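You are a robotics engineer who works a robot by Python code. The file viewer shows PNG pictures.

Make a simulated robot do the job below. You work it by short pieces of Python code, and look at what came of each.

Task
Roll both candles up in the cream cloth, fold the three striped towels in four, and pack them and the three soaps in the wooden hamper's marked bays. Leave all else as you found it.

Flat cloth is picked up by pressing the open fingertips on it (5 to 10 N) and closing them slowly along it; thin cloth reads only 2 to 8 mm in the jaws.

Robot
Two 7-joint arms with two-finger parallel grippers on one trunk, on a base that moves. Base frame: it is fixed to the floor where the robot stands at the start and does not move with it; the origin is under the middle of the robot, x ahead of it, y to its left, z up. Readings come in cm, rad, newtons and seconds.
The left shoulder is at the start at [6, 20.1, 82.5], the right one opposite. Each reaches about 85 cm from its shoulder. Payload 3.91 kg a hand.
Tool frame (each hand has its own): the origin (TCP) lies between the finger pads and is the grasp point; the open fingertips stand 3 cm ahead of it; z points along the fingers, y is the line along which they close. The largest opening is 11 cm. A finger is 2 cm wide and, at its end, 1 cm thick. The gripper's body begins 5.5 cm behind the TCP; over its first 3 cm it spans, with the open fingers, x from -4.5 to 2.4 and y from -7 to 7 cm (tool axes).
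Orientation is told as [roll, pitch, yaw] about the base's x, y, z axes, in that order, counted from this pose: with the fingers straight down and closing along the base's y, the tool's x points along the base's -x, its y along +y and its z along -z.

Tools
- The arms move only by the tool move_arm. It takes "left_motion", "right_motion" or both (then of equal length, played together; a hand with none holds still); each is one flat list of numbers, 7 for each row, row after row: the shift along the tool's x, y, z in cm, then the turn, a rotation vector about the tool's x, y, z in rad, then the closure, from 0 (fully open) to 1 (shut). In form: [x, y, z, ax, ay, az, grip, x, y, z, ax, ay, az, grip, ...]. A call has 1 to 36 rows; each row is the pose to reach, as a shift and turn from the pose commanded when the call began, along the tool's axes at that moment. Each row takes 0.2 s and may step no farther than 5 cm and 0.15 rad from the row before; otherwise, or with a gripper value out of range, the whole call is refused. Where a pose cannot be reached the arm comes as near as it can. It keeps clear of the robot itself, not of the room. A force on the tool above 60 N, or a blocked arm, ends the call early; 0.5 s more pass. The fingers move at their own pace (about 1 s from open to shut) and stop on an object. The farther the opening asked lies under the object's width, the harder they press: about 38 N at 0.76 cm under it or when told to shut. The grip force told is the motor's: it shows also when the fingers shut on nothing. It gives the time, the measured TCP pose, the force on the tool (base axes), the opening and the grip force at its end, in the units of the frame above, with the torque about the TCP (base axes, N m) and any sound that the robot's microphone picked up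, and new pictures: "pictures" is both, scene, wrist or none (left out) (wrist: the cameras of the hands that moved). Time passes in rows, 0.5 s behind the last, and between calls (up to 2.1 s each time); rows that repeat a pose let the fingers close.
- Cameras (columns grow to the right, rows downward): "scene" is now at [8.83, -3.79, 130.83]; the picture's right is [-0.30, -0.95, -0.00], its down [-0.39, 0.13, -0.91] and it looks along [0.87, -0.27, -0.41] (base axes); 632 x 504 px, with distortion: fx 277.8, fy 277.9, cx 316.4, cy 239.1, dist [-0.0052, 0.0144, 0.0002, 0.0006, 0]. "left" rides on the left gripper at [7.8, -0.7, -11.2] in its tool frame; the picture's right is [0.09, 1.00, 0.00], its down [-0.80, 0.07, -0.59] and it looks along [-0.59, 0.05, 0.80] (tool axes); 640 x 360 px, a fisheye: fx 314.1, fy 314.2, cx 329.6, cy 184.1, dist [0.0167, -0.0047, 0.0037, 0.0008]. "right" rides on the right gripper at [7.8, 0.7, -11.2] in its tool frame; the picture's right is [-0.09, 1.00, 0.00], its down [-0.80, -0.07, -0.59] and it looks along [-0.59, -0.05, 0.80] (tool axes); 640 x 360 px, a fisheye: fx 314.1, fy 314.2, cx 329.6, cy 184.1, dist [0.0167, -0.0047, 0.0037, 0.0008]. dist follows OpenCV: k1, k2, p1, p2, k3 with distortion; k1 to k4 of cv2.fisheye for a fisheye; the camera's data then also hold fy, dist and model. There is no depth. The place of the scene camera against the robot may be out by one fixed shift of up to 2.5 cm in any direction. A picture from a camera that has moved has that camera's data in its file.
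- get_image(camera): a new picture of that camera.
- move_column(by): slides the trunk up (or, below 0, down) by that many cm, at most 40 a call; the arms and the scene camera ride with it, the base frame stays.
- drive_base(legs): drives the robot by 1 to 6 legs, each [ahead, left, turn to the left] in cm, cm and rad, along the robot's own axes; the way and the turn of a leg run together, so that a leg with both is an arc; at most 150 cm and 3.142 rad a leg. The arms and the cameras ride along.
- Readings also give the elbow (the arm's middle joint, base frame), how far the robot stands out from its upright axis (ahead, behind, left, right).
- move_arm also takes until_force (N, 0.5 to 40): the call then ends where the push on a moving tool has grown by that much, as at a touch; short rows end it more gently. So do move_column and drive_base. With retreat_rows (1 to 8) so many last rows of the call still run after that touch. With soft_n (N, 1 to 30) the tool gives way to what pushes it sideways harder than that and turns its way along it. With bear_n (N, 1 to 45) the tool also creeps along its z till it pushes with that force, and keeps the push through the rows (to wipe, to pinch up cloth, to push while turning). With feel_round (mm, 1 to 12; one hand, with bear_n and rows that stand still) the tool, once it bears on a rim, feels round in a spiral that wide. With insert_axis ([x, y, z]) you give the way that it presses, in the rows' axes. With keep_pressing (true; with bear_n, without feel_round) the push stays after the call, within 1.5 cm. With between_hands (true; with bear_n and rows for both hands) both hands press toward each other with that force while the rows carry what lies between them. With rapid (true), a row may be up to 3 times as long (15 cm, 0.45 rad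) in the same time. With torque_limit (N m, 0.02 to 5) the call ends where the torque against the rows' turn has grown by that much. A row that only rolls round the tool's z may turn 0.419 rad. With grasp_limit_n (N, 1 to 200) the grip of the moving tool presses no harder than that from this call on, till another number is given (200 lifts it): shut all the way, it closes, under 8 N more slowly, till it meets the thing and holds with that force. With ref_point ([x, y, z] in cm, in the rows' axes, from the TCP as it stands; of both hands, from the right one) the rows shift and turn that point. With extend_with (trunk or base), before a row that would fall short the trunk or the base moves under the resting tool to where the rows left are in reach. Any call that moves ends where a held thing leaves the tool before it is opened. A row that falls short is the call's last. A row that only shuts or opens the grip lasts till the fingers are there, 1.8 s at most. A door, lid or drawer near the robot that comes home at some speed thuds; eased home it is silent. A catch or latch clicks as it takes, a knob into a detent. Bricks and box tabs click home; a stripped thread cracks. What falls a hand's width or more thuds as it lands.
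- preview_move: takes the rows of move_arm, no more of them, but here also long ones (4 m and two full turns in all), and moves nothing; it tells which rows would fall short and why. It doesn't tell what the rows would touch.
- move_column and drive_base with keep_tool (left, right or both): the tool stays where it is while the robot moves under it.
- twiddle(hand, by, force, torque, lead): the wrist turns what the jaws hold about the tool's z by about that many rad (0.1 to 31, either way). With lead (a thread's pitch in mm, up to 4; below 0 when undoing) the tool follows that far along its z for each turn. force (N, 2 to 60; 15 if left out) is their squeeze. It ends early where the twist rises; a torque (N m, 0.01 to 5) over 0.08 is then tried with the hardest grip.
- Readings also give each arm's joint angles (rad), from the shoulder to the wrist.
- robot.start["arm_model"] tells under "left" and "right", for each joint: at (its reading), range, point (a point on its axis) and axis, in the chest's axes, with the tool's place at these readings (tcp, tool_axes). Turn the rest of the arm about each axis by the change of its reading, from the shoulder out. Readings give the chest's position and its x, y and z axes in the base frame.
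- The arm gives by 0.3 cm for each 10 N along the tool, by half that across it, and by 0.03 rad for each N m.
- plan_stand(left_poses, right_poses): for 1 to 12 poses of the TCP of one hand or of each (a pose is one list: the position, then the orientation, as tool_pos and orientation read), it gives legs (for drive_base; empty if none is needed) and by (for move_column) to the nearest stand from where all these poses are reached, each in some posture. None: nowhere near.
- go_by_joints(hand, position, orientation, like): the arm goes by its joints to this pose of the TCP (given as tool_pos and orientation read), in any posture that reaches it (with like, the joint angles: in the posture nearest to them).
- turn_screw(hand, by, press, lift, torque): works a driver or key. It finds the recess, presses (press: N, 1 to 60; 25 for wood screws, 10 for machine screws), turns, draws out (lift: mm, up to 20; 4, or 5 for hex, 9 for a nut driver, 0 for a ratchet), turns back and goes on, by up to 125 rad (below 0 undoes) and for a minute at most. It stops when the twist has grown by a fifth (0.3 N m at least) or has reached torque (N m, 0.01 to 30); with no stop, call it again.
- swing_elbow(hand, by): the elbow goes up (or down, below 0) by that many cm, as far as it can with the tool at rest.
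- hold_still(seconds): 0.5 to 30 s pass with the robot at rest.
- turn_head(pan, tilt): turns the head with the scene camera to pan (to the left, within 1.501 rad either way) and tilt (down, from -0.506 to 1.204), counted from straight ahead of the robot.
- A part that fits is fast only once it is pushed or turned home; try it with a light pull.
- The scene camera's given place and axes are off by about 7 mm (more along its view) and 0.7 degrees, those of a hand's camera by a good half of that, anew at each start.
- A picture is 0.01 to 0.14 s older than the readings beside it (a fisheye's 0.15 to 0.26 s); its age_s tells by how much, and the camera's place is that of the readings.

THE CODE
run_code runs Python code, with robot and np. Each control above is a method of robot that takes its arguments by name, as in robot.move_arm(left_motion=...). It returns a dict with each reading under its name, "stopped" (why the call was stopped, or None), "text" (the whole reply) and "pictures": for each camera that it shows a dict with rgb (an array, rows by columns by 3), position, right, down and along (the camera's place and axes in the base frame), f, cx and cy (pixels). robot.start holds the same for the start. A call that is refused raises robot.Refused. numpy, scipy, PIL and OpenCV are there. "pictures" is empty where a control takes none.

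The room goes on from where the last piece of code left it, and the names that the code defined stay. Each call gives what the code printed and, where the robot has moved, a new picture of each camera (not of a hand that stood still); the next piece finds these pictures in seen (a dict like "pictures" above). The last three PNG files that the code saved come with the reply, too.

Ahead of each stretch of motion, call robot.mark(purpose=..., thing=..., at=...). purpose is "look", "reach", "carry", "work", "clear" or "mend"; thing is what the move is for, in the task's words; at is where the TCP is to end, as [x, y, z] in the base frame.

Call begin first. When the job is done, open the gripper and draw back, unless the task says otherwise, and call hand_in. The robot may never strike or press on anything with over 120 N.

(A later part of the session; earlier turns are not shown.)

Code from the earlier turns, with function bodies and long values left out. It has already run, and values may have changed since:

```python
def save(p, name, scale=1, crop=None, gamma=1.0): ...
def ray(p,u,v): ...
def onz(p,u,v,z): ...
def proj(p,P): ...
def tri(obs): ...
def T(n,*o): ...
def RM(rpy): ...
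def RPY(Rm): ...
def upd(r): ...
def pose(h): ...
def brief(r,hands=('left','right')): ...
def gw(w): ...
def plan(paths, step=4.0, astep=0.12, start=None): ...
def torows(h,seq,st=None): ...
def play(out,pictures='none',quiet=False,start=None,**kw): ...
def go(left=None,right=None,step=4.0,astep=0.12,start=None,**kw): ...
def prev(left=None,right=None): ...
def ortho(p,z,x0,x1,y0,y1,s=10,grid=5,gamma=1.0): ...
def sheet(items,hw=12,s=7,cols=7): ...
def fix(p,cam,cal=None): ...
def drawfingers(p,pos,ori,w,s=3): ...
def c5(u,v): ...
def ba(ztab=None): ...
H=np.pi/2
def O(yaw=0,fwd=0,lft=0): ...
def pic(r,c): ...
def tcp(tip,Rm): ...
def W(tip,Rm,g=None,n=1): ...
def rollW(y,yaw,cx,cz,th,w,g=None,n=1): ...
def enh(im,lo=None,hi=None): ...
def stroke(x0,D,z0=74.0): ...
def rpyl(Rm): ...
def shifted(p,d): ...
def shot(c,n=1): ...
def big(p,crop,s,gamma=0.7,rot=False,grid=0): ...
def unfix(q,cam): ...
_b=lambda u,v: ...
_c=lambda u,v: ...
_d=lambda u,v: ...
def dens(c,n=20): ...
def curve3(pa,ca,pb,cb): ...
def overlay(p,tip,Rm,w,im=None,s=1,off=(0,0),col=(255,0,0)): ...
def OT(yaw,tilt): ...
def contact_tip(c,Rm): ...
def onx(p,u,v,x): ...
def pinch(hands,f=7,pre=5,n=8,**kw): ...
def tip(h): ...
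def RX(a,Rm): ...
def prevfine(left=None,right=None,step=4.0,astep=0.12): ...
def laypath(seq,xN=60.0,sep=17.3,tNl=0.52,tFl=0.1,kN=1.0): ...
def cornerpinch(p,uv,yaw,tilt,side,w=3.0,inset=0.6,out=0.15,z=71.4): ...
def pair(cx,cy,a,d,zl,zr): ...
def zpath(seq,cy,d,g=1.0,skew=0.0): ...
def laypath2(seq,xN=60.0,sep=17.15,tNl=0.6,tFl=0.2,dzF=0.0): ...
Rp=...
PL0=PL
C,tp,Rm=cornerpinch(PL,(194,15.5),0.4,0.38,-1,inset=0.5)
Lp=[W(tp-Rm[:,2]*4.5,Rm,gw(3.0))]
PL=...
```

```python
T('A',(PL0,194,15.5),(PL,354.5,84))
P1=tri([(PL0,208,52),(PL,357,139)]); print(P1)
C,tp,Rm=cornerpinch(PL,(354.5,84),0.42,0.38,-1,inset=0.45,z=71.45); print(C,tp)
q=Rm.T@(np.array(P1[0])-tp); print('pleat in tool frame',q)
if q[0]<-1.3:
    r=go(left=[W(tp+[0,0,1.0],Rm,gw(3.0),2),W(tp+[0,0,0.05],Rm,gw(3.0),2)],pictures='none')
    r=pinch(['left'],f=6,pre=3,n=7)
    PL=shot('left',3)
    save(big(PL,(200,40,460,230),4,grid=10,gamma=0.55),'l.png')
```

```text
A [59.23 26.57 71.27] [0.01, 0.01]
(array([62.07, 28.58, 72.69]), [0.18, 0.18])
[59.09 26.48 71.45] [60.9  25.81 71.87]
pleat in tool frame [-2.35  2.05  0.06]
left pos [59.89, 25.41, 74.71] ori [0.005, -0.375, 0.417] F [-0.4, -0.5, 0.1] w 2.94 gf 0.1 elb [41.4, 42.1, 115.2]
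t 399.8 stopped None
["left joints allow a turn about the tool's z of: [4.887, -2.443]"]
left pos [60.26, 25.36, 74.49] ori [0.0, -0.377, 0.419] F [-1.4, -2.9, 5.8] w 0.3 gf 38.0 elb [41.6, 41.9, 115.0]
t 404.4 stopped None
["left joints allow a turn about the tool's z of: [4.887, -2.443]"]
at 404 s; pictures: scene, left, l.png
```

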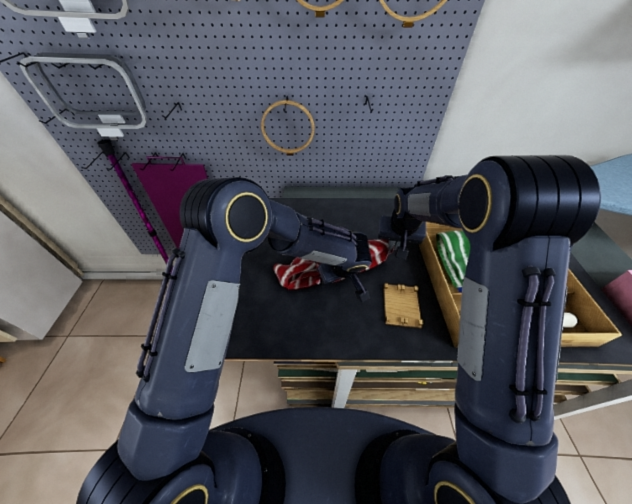

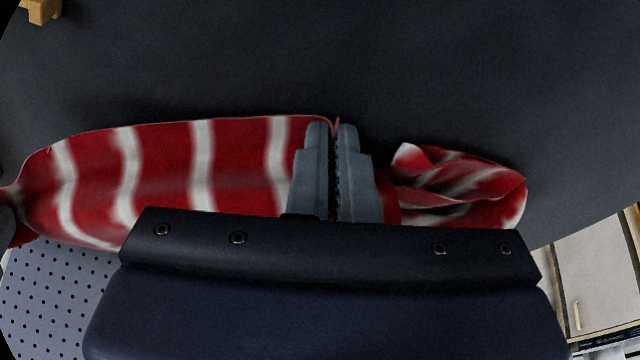

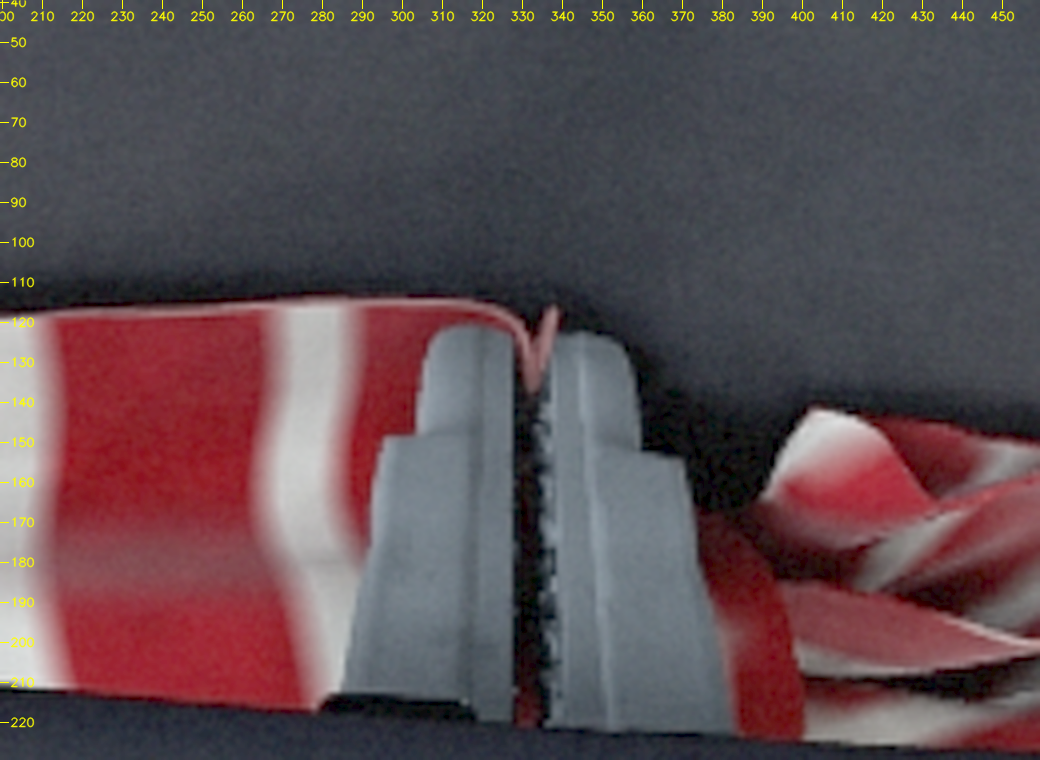

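```python
print(tip('left'),tip('right'),np.linalg.norm(tip('left')-tip('right')))
L=[];Rr=[]
for cx,cy,a,d,zl,zr,yl,yr,tl,tr in [(64.7,18.3,1.92,19.0,79,81.5,0.35,-0.1,0.4,0.33),(63,25,1.72,19.5,96,96,0.15,0,0.55,0.55),(59,30,H,19.7,114,114,0,0,0.75,0.75)]:
    l,r_=pair(cx,cy,a,d,zl,zr); L.append(W(l,OT(yl,tl),1.0,3)); Rr.append(W(r_,OT(yr,tr),1.0,3))
ok=prevfine(L,Rr,step=2.8)
if ok:
    robot.mark(purpose="work",thing="red towel (lift and spread)",at=list(L[-1][0]))
    r=go(L,Rr,step=2.8)
    PS=shot('scene',4); save(big(PS,(200,100,440,320),4.5),'s.png')
```

```text
[61.27 25.81 71.7 ] [68.    8.44 78.43] 19.803678653604738
every row is in reach
left pos [56.95, 39.99, 116.0] ori [0.005, -0.747, 0.002] F [-0.5, -0.9, 0.3] w 0.27 gf 38.1 elb [19.1, 59.69, 127.3]
right pos [57.06, 20.23, 116.24] ori [0.0, -0.747, 0.005] F [0.0, 0.7, -0.8] w 0.27 gf 38.1 elb [16.8, 3.4, 128.6]
t 408.4 stopped None
["left joints allow a turn about the tool's z of: [3.84, -2.269]", "right joints allow a turn about the tool's z of: [2.967, -3.665]"]
at 409 s; pictures: scene, right, left, s.png
```

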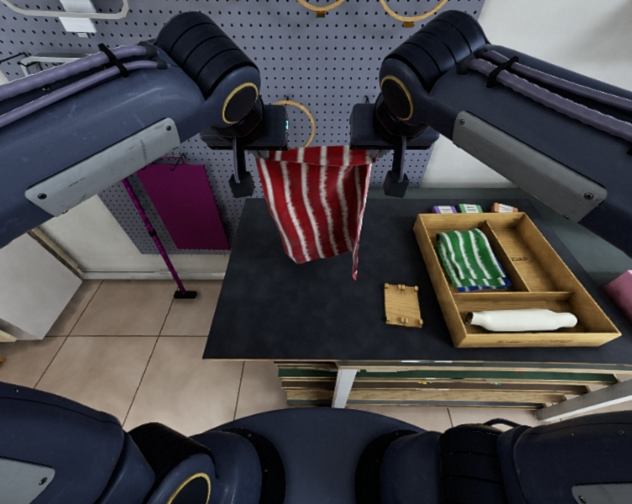

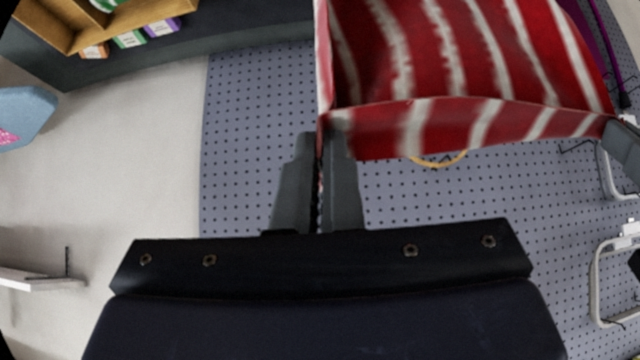

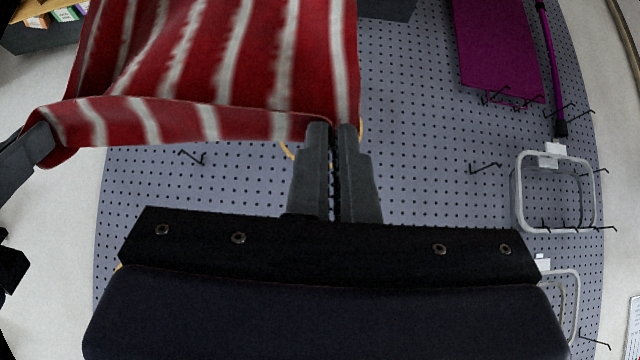

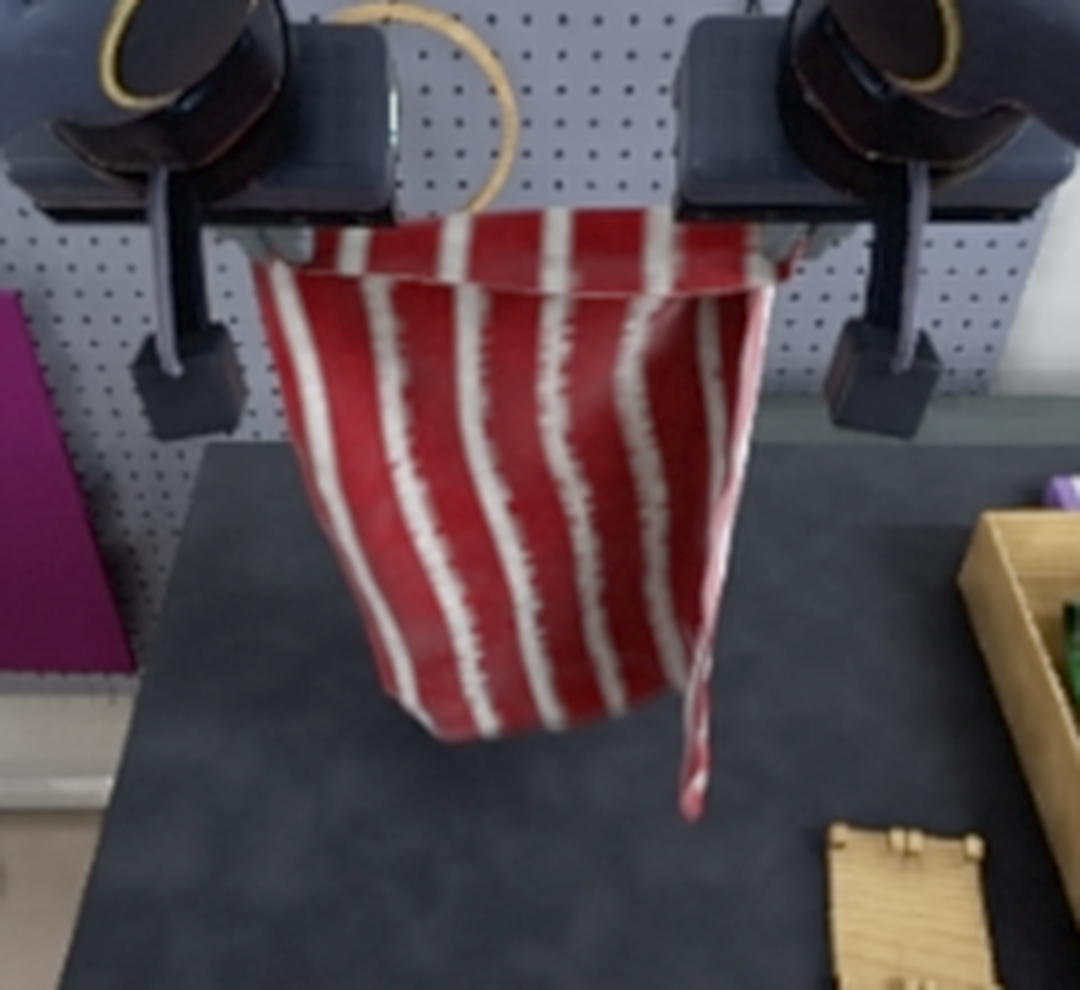

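```python
cy=32
L=[W([50,cy+10,114],OT(0,0.5),1.0,5),W([44.5,cy+10.1,111.5],OT(0,0.33),1.0,4)]
Rr=[W([50,cy-10,114],RX(-0.15,OT(0.3,0.5)),1.0,5),W([44.5,cy-10.1,111.5],RX(-0.3,OT(0.45,0.33)),1.0,4)]
print(Rr[-1][1][:,2])
if prevfine(L,Rr,step=3):
    robot.mark(purpose="work",thing="red towel (lay out for the first fold)",at=list(L[-1][0]))
    r=go(L,Rr,step=3)
    PS=shot('scene',4); PL=shot('left',2); PR=shot('right',2); save(big(PS,(200,150,440,380),4.5),'s.png')
```

```text
[ 0.29 -0.14 -0.95]
every row is in reach
left pos [43.45, 42.0, 114.42] ori [-0.016, -0.33, 0.0] F [-0.2, -8.8, -0.2] w 0.3 gf 37.9 elb [13.3, 61.7, 126.8]
right pos [43.46, 22.69, 114.46] ori [-0.265, -0.196, 0.518] F [0.3, 8.5, -0.7] w 0.27 gf 38.0 elb [15.9, 3.4, 128.6]
t 413.0 stopped None
["left joints allow a turn about the tool's z of: [3.665, -2.269]", "right joints allow a turn about the tool's z of: [3.316, -3.316]"]
at 413 s; pictures: scene, right, left, s.png
```

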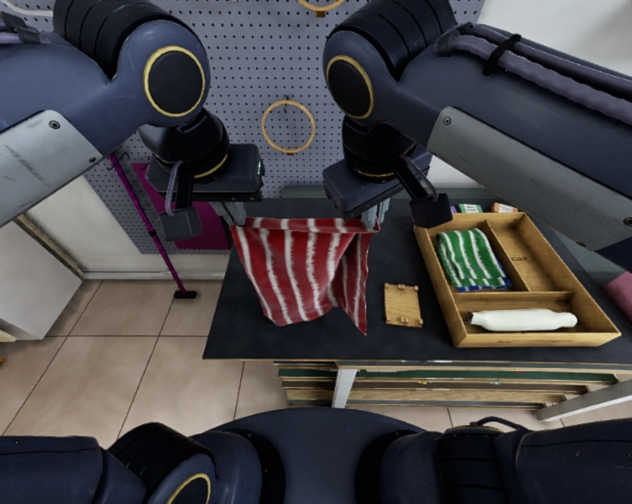

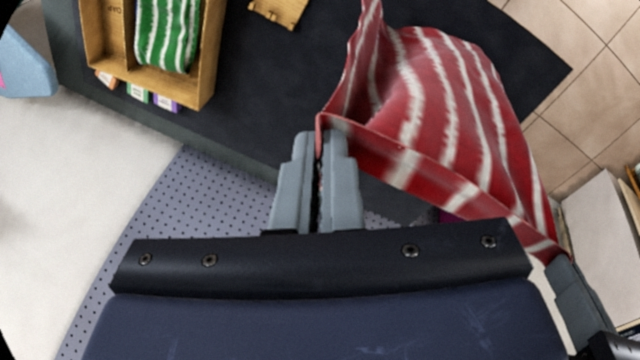

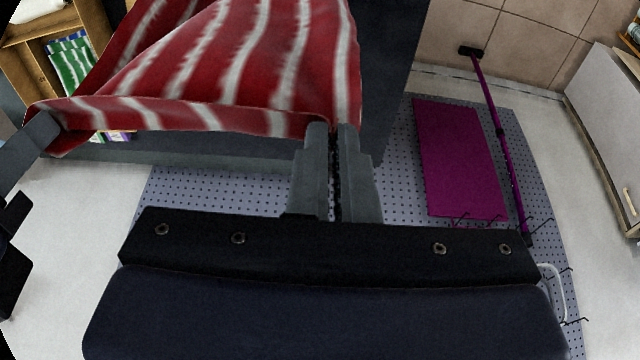

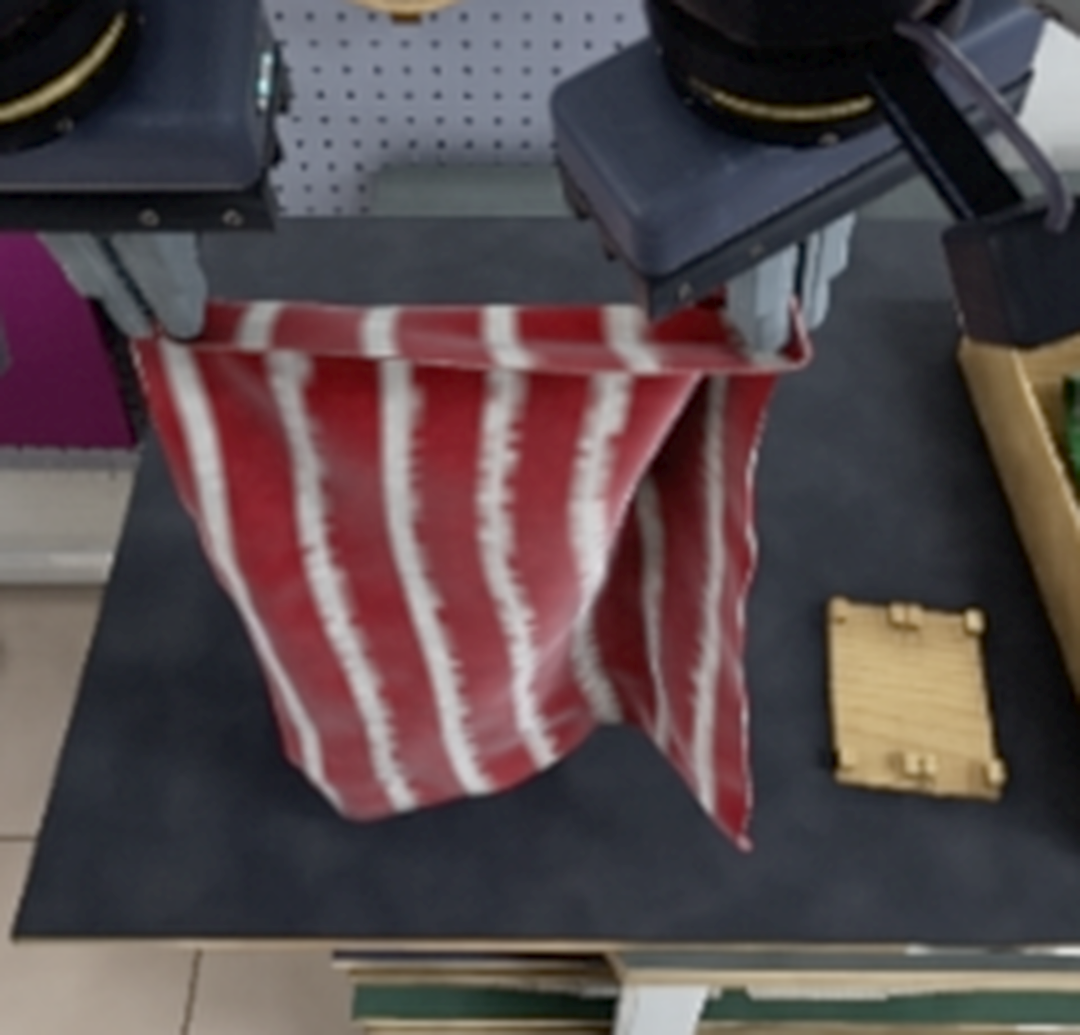

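```python
PS=shot('scene',6); PL=shot('left',3); PR=shot('right',3)
save(ortho(PS,75.5,35,60,10,50,s=24,gamma=0.6),'o.png'); save(big(PR,(300,0,580,200),4,grid=20),'r.png')
print(tip('left'),tip('right'))
```

```text
[ 44.42  41.95 111.58] [ 44.34  22.29 111.62]
at 416 s; pictures: o.png, r.png
```

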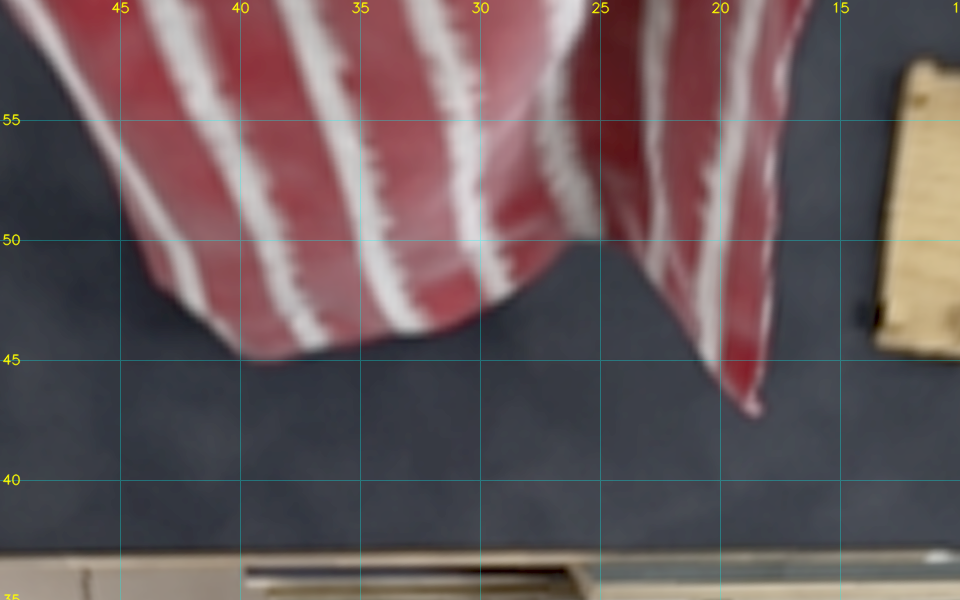

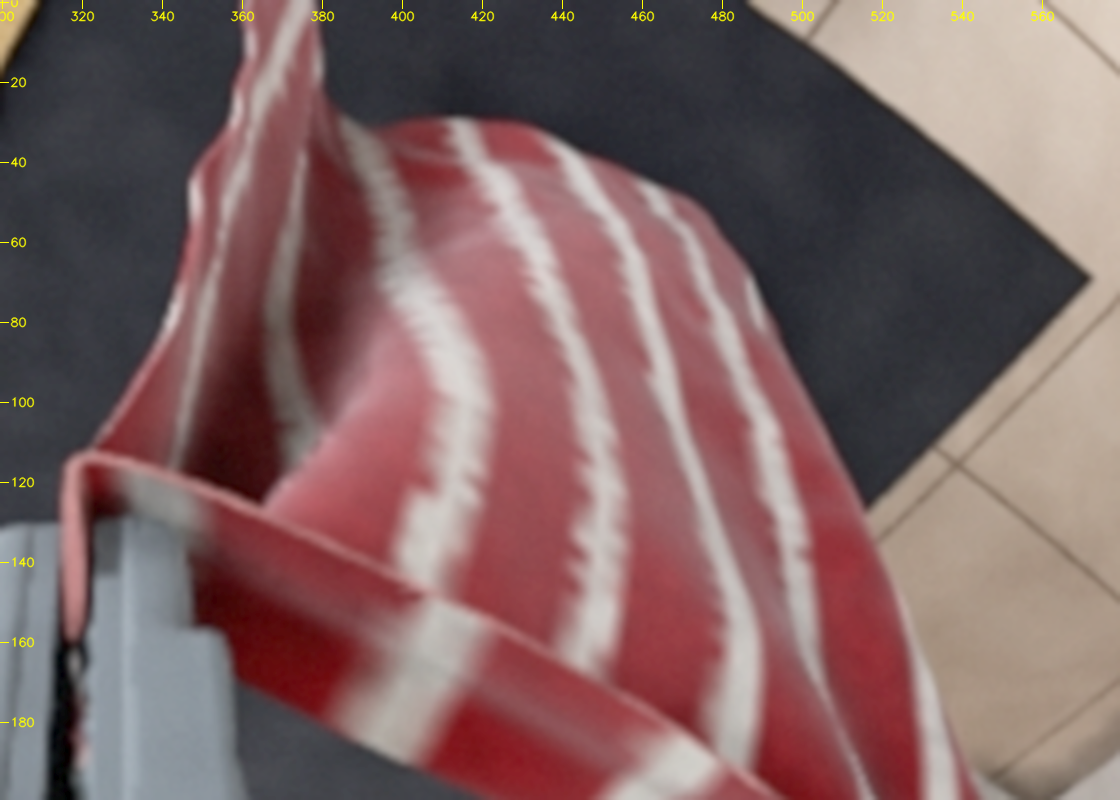

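```python
def zpath2(seq,cy,d,g=1.0):
    L=[W([x,cy+d/2,z],OT(0,t),g,n) for x,z,t,n,k in seq]; Rr=[W([x,cy-d/2,z],RX(-0.3*k,OT(0.45*k,t)),g,n) for x,z,t,n,k in seq]
    return L,Rr
L,Rr=zpath2([(42,110.5,0.32,3,1),(42.5,107.5,0.3,3,1),(45,104,0.27,3,1),(50,99.5,0.25,4,1),(58.5,92.5,0.22,5,1),(67.5,85.5,0.2,5,1),(73.5,83,0.2,3,1)],32,19.2)
if prevfine(L,Rr,step=3):
    r=go(L,Rr,step=3)
    PS=shot('scene',3); PL=shot('left',2); PR=shot('right',2); save(ortho(PS,71.4,35,85,5,55,s=16,gamma=0.7),'o.png')
```

```text
every row is in reach
left pos [72.92, 41.84, 85.98] ori [0.002, -0.199, 0.005] F [-0.3, -9.6, -0.1] w 0.3 gf 38.0 elb [41.6, 54.1, 115.9]
right pos [72.97, 22.8, 85.8] ori [-0.267, -0.059, 0.49] F [0.0, 9.2, -0.5] w 0.27 gf 38.2 elb [40.4, 19.5, 115.5]
t 423.4 stopped None
["left joints allow a turn about the tool's z of: [3.665, -3.316]", "right joints allow a turn about the tool's z of: [3.491, -3.142]"]
at 423 s; pictures: scene, right, left, o.png
```

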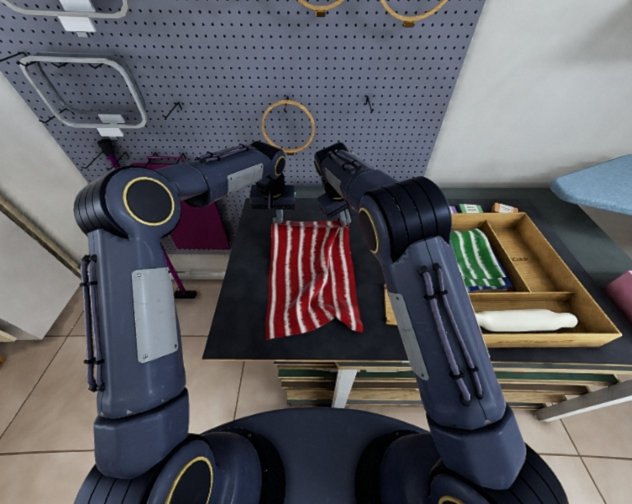

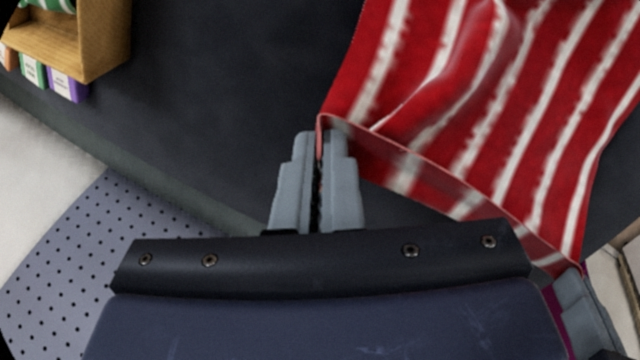

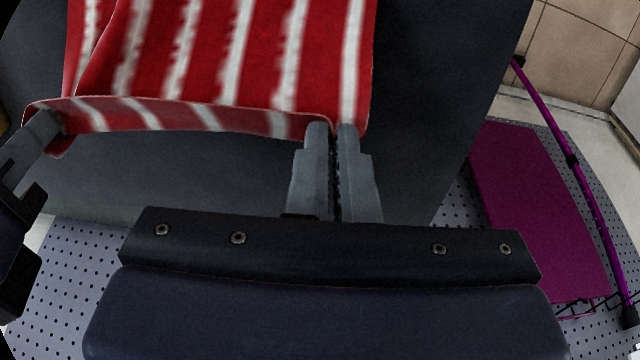

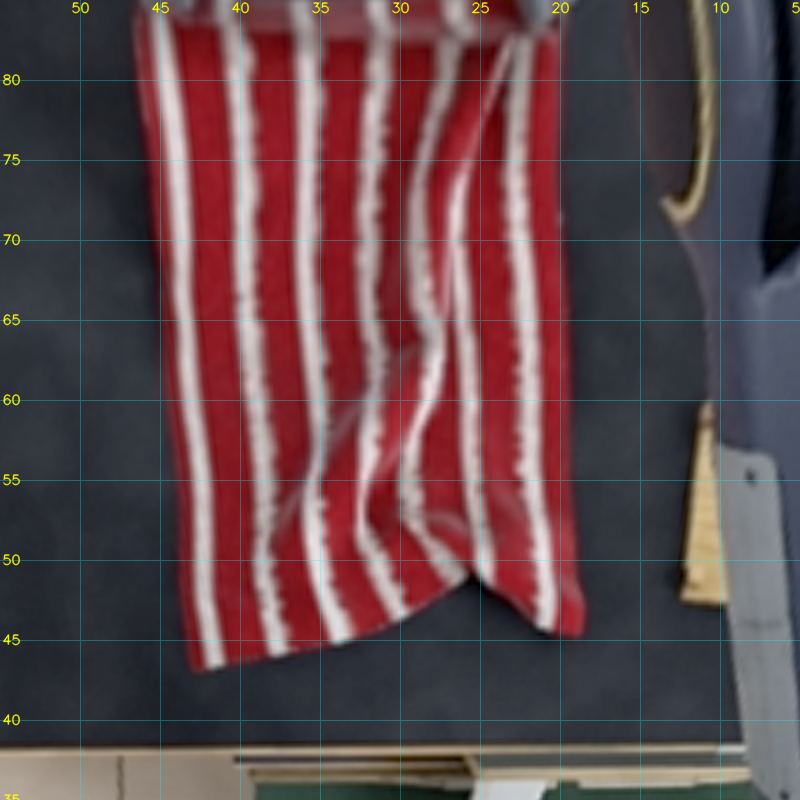

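```python
L,Rr=zpath2([(76,78,0.28,3,0.8),(78,73.3,0.33,3,0.4)],32,18.7)
g=gw(3.0)
def add(L,Rr,l,r_,n): L.append(W(l[0],l[1],g,n)); Rr.append(W(r_[0],r_[1],g,n))
add(L,Rr,([78,41.6,73.4],OT(0,0.33)),([78,21.8,73.4],RX(-0.12,OT(0.18,0.33))),4)
add(L,Rr,([76.5,42,79],OT(0,0.35)),([76.5,21,79],OT(0.1,0.35)),3)
add(L,Rr,([58,42.5,83],OT(0.05,0.38)),([59,20,83],OT(-0.1,0.38)),5)
add(L,Rr,([43.5,41.8,77],OT(0.15,0.4)),([45.5,19.8,77],OT(-0.2,0.4)),5)
if prevfine(L,Rr,step=3.8):
    robot.mark(purpose="mend",thing="red towel (take it afresh by the near corners)",at=list(L[-1][0]))
    r=go(L,Rr,step=3.8)
    PS=shot('scene',3); PL=shot('left',3); PR=shot('right',3); save(ortho(PS,71.4,35,85,5,55,s=16,gamma=0.7),'o.png')
    save(big(PL,(200,20,460,220),4,grid=10,gamma=0.55),'l.png'); save(big(PR,(200,20,460,220),4,grid=10),'r.png')
```

```text
every row is in reach
left pos [42.48, 42.17, 79.63] ori [0.01, -0.407, 0.143] F [-0.4, -0.3, 0.2] w 3.0 gf 0.2 elb [27.3, 51.9, 126.8]
right pos [44.45, 19.6, 79.6] ori [-0.012, -0.408, -0.202] F [0.0, 0.2, -0.4] w 3.05 gf 0.1 elb [21.4, 22.5, 125.8]
t 428.7 stopped None
["left joints allow a turn about the tool's z of: [5.061, -0.873]", "right joints allow a turn about the tool's z of: [3.491, -5.061]"]
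at 429 s; pictures: scene, right, left, o.png, l.png, r.png
```

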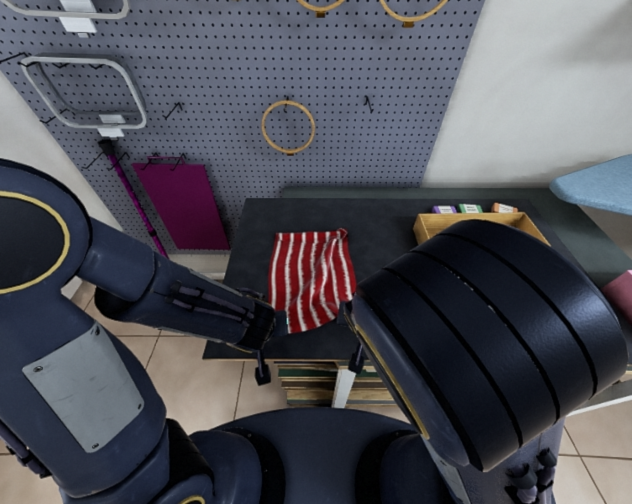

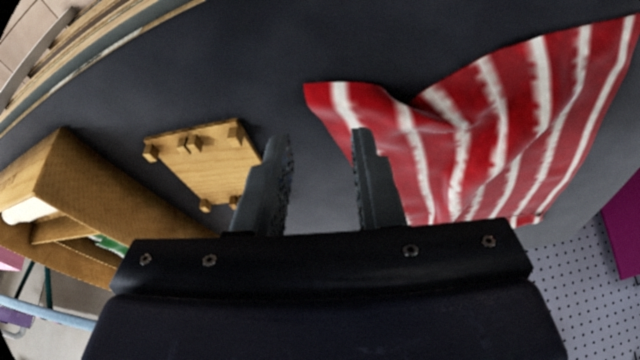

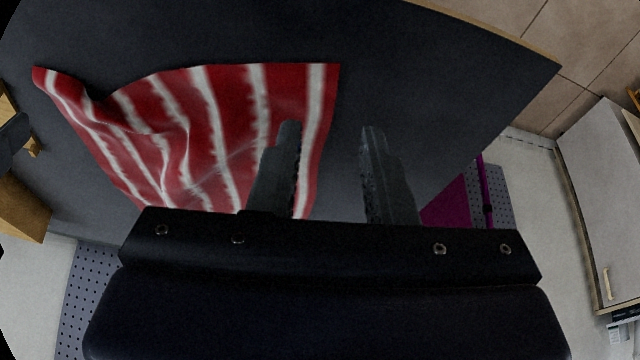

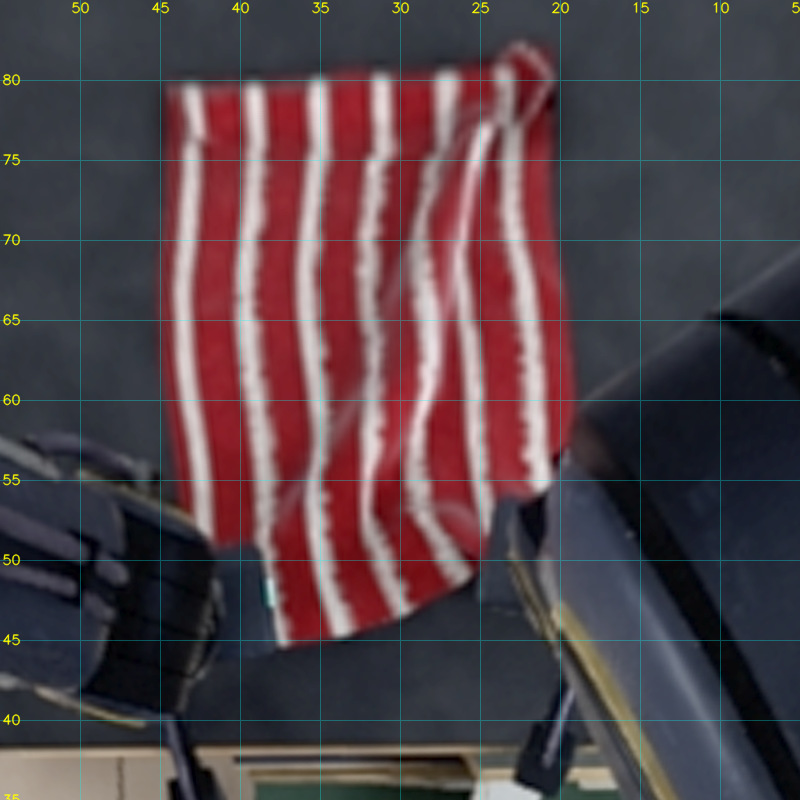

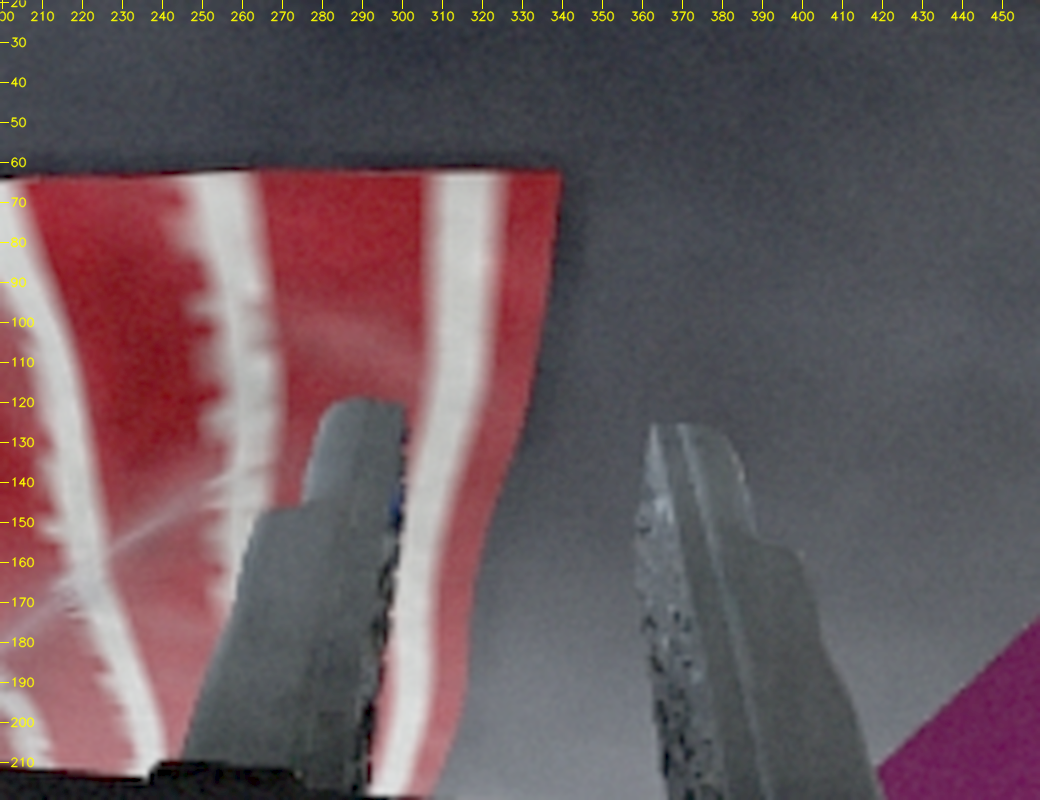

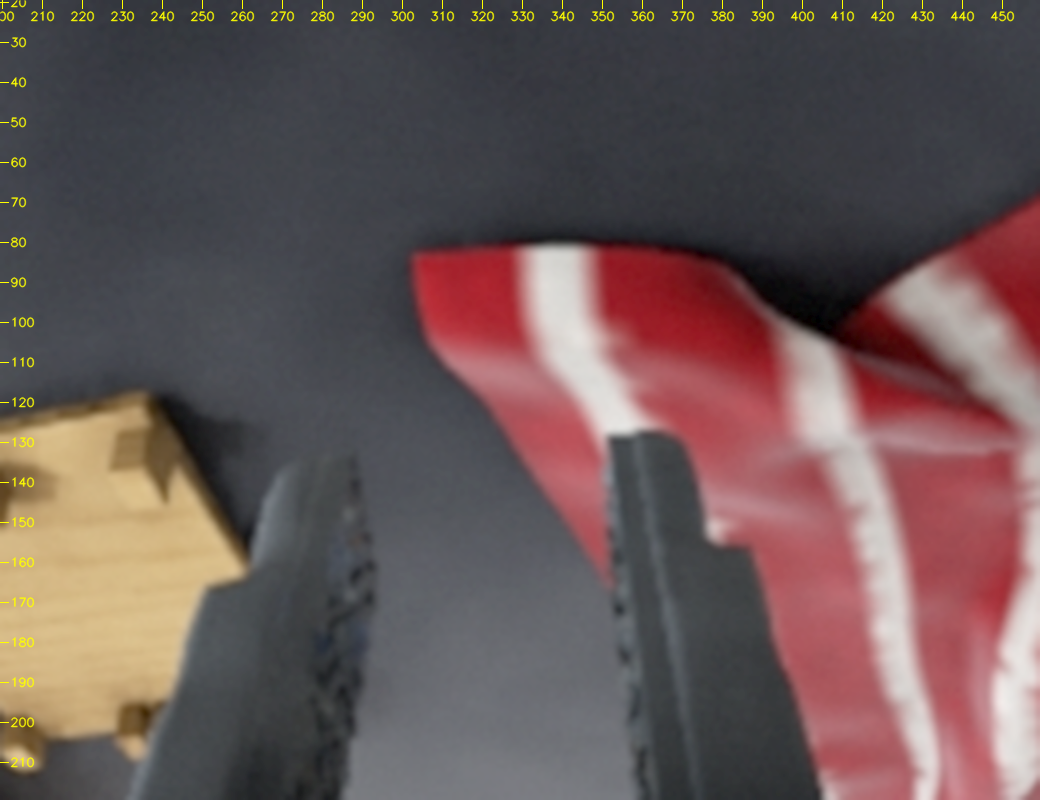

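```python
cl=onz(PL,340,62,71.4); el=onz(PL,260,62,71.4); cr=onz(PR,302.5,83,71.4); er=onz(PR,365,81,71.4)
yl=np.arctan2(*(el-cl)[[1,0]])+H; yr=np.arctan2(*(er-cr)[[1,0]])-H; print(cl,cr,yl,yr)
T('cr',(PR,302.5,83),(PL,33,67))
_,tl,Rl=cornerpinch(PL,(340,62),float(np.clip(yl,0,0.25)),0.4,-1,inset=0.55,z=71.42)
_,tr,Rr_=cornerpinch(PR,(302.5,83),float(np.clip(yr,-0.3,0)),0.4,+1,inset=0.55,z=71.42)
print(tl,tr)
L=[W(tl+[-0.2,0,1.2],Rl,gw(3),3),W(tl+[0,0,0.05],Rl,gw(3),2)]; Rr=[W(tr+[-0.2,0,1.2],Rr_,gw(3),3),W(tr+[0,0,0.05],Rr_,gw(3),2)]
if prevfine(L,Rr):
    robot.mark(purpose="reach",thing="red towel's near corners",at=list(L[-1][0]))
    r=go(L,Rr,step=3)
    r=pinch(['left','right'],f=6,pre=3,n=7)
    PL=shot('left',3); PR=shot('right',3)
    save(np.hstack([big(PL,(230,60,430,220),3,gamma=0.55),big(PR,(230,60,430,220),3)]),'l.png')
```

```text
[42.81 42.64 71.4 ] [45.6  18.19 71.4 ] 0.22215352484131845 -0.26002791784167734
cr [46.08 18.04 70.96] [0.1, 0.1]
[44.53 41.64 71.86] [47.35 19.13 71.86]
every row is in reach
left pos [43.36, 41.32, 74.61] ori [0.002, -0.4, 0.22] F [-0.5, -0.4, 0.4] w 3.0 gf 0.2 elb [33.7, 48.1, 123.5]
right pos [46.23, 19.46, 74.62] ori [-0.004, -0.401, -0.258] F [-0.1, 0.0, -0.4] w 3.05 gf 0.0 elb [27.4, 25.2, 122.5]
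t 430.1 stopped None
["left joints allow a turn about the tool's z of: [2.618, -0.524]", "right joints allow a turn about the tool's z of: [3.665, -5.411]"]
left pos [43.68, 41.4, 74.49] ori [0.0, -0.398, 0.222] F [-0.2, -2.1, 1.7] w 0.19 gf 38.2 elb [34.0, 48.2, 123.4]
right pos [46.58, 19.44, 74.52] ori [0.0, -0.401, -0.257] F [-2.5, 1.7, 8.9] w 0.22 gf 38.3 elb [27.8, 25.0, 122.4]
t 439.4 stopped None
["left joints allow a turn about the tool's z of: [2.618, -0.524]", "right joints allow a turn about the tool's z of: [3.665, -5.411]"]
at 439 s; pictures: scene, right, left, l.png
```

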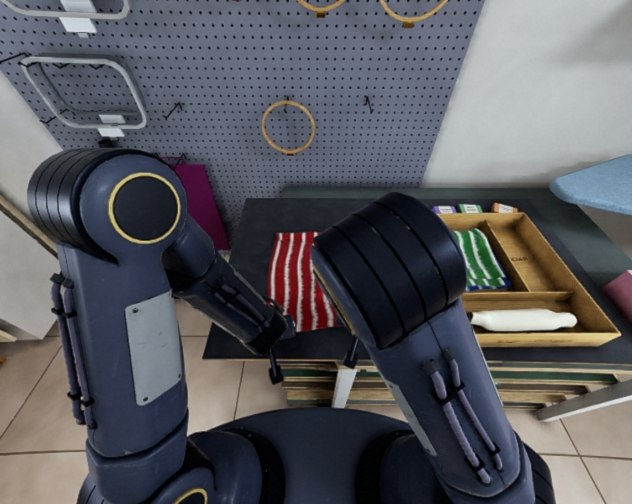

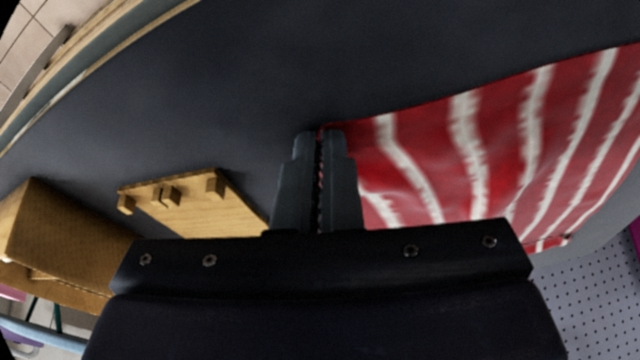

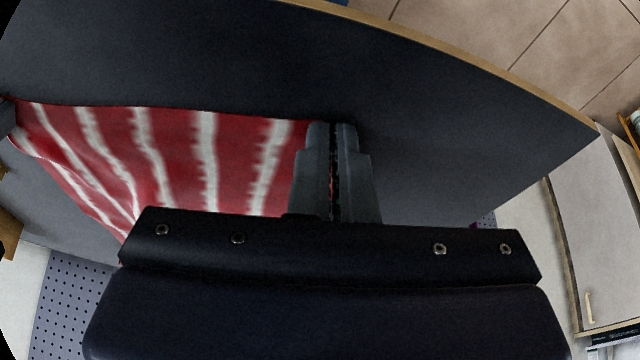

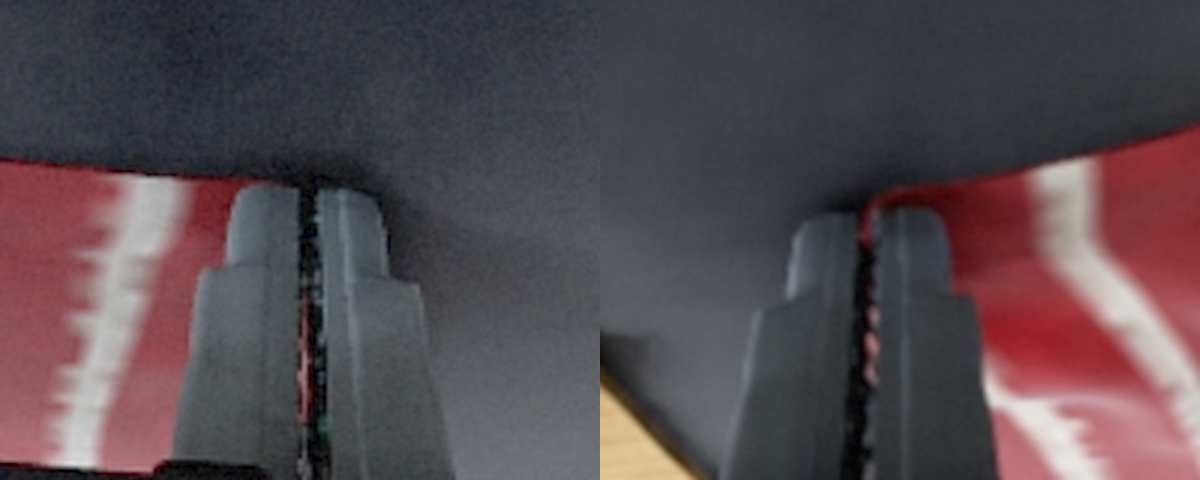

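```python
L=[];Rr=[]
for cx,cy,a,d,z,yl_,yr_,t,n in [(47.5,30.5,1.68,22.3,76,0.18,-0.2,0.4,3),(54,31,1.6,22.4,97,0.05,-0.05,0.5,7),(53,31.5,H,22.5,113,0,0,0.55,6),(46,31.5,H,22.5,113,0,0,0.42,4),(42,31.5,H,22.5,110.5,0,0,0.32,4)]:
    l,r_=pair(cx,cy,a,d,z,z); L.append(W(l,OT(yl_,t),1.0,n)); Rr.append(W(r_,OT(yr_,t),1.0,n))
if prevfine(L,Rr,step=3.2):
    robot.mark(purpose="work",thing="red towel (lift and lay out for the first fold)",at=list(L[-1][0]))
    r=go(L,Rr,step=3.2)
    PS=shot('scene',4); save(big(PS,(200,150,440,380),4.5),'s.png')
```

```text
every row is in reach
left pos [41.14, 42.74, 113.13] ori [0.0, -0.316, 0.002] F [-0.4, -0.6, -0.2] w 0.19 gf 37.9 elb [11.9, 63.0, 126.1]
right pos [41.12, 20.13, 113.14] ori [0.0, -0.321, -0.002] F [-0.2, 0.2, -0.5] w 0.22 gf 37.2 elb [16.2, -4.3, 126.3]
t 445.3 stopped None
["left joints allow a turn about the tool's z of: [3.665, -2.269]", "right joints allow a turn about the tool's z of: [2.094, -3.84]"]
at 445 s; pictures: scene, right, left, s.png
```

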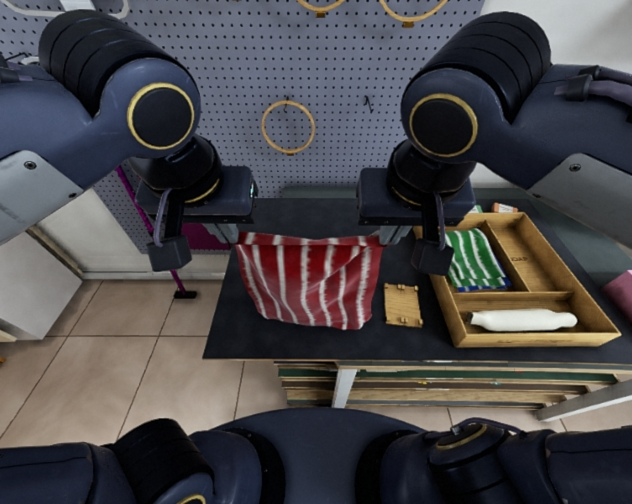

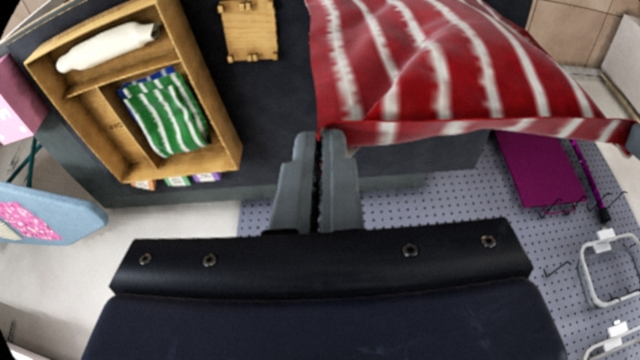

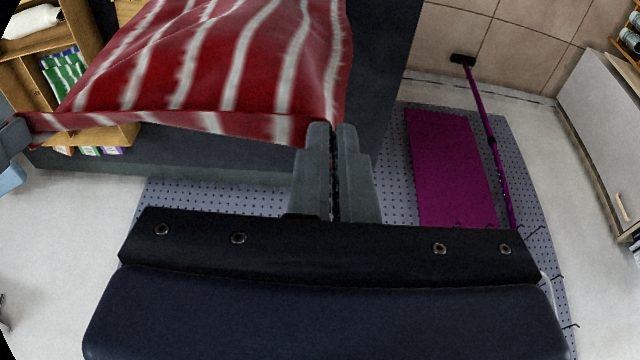

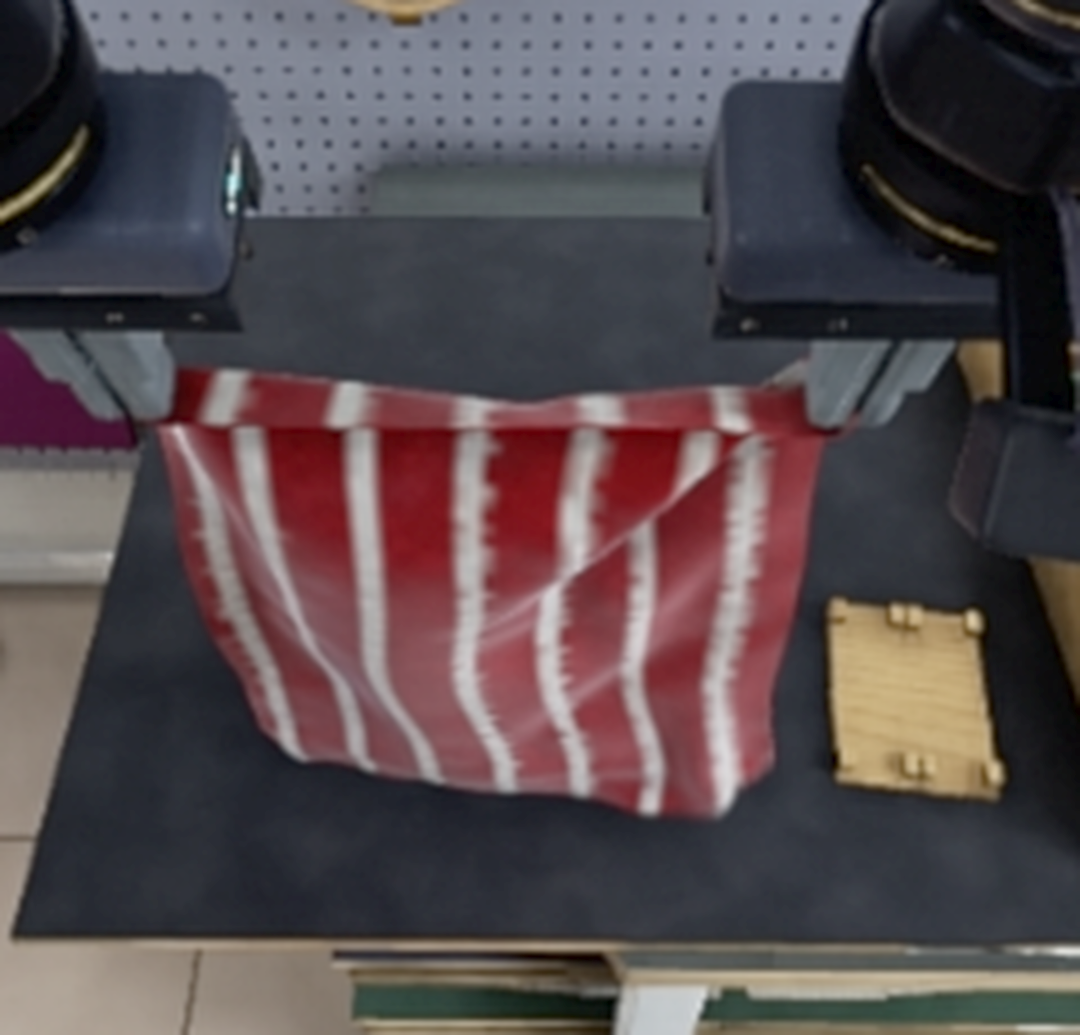

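```python
PS=shot('scene',8); save(big(PS,(220,220,400,350),6,gamma=0.6),'s.png'); save(ortho(PS,75,38,62,10,50,s=24,gamma=0.6),'o.png'); print(tip('left'),tip('right'))
```

```text
[ 42.07  42.74 110.28] [ 42.07  20.13 110.29]
at 448 s; pictures: s.png, o.png
```

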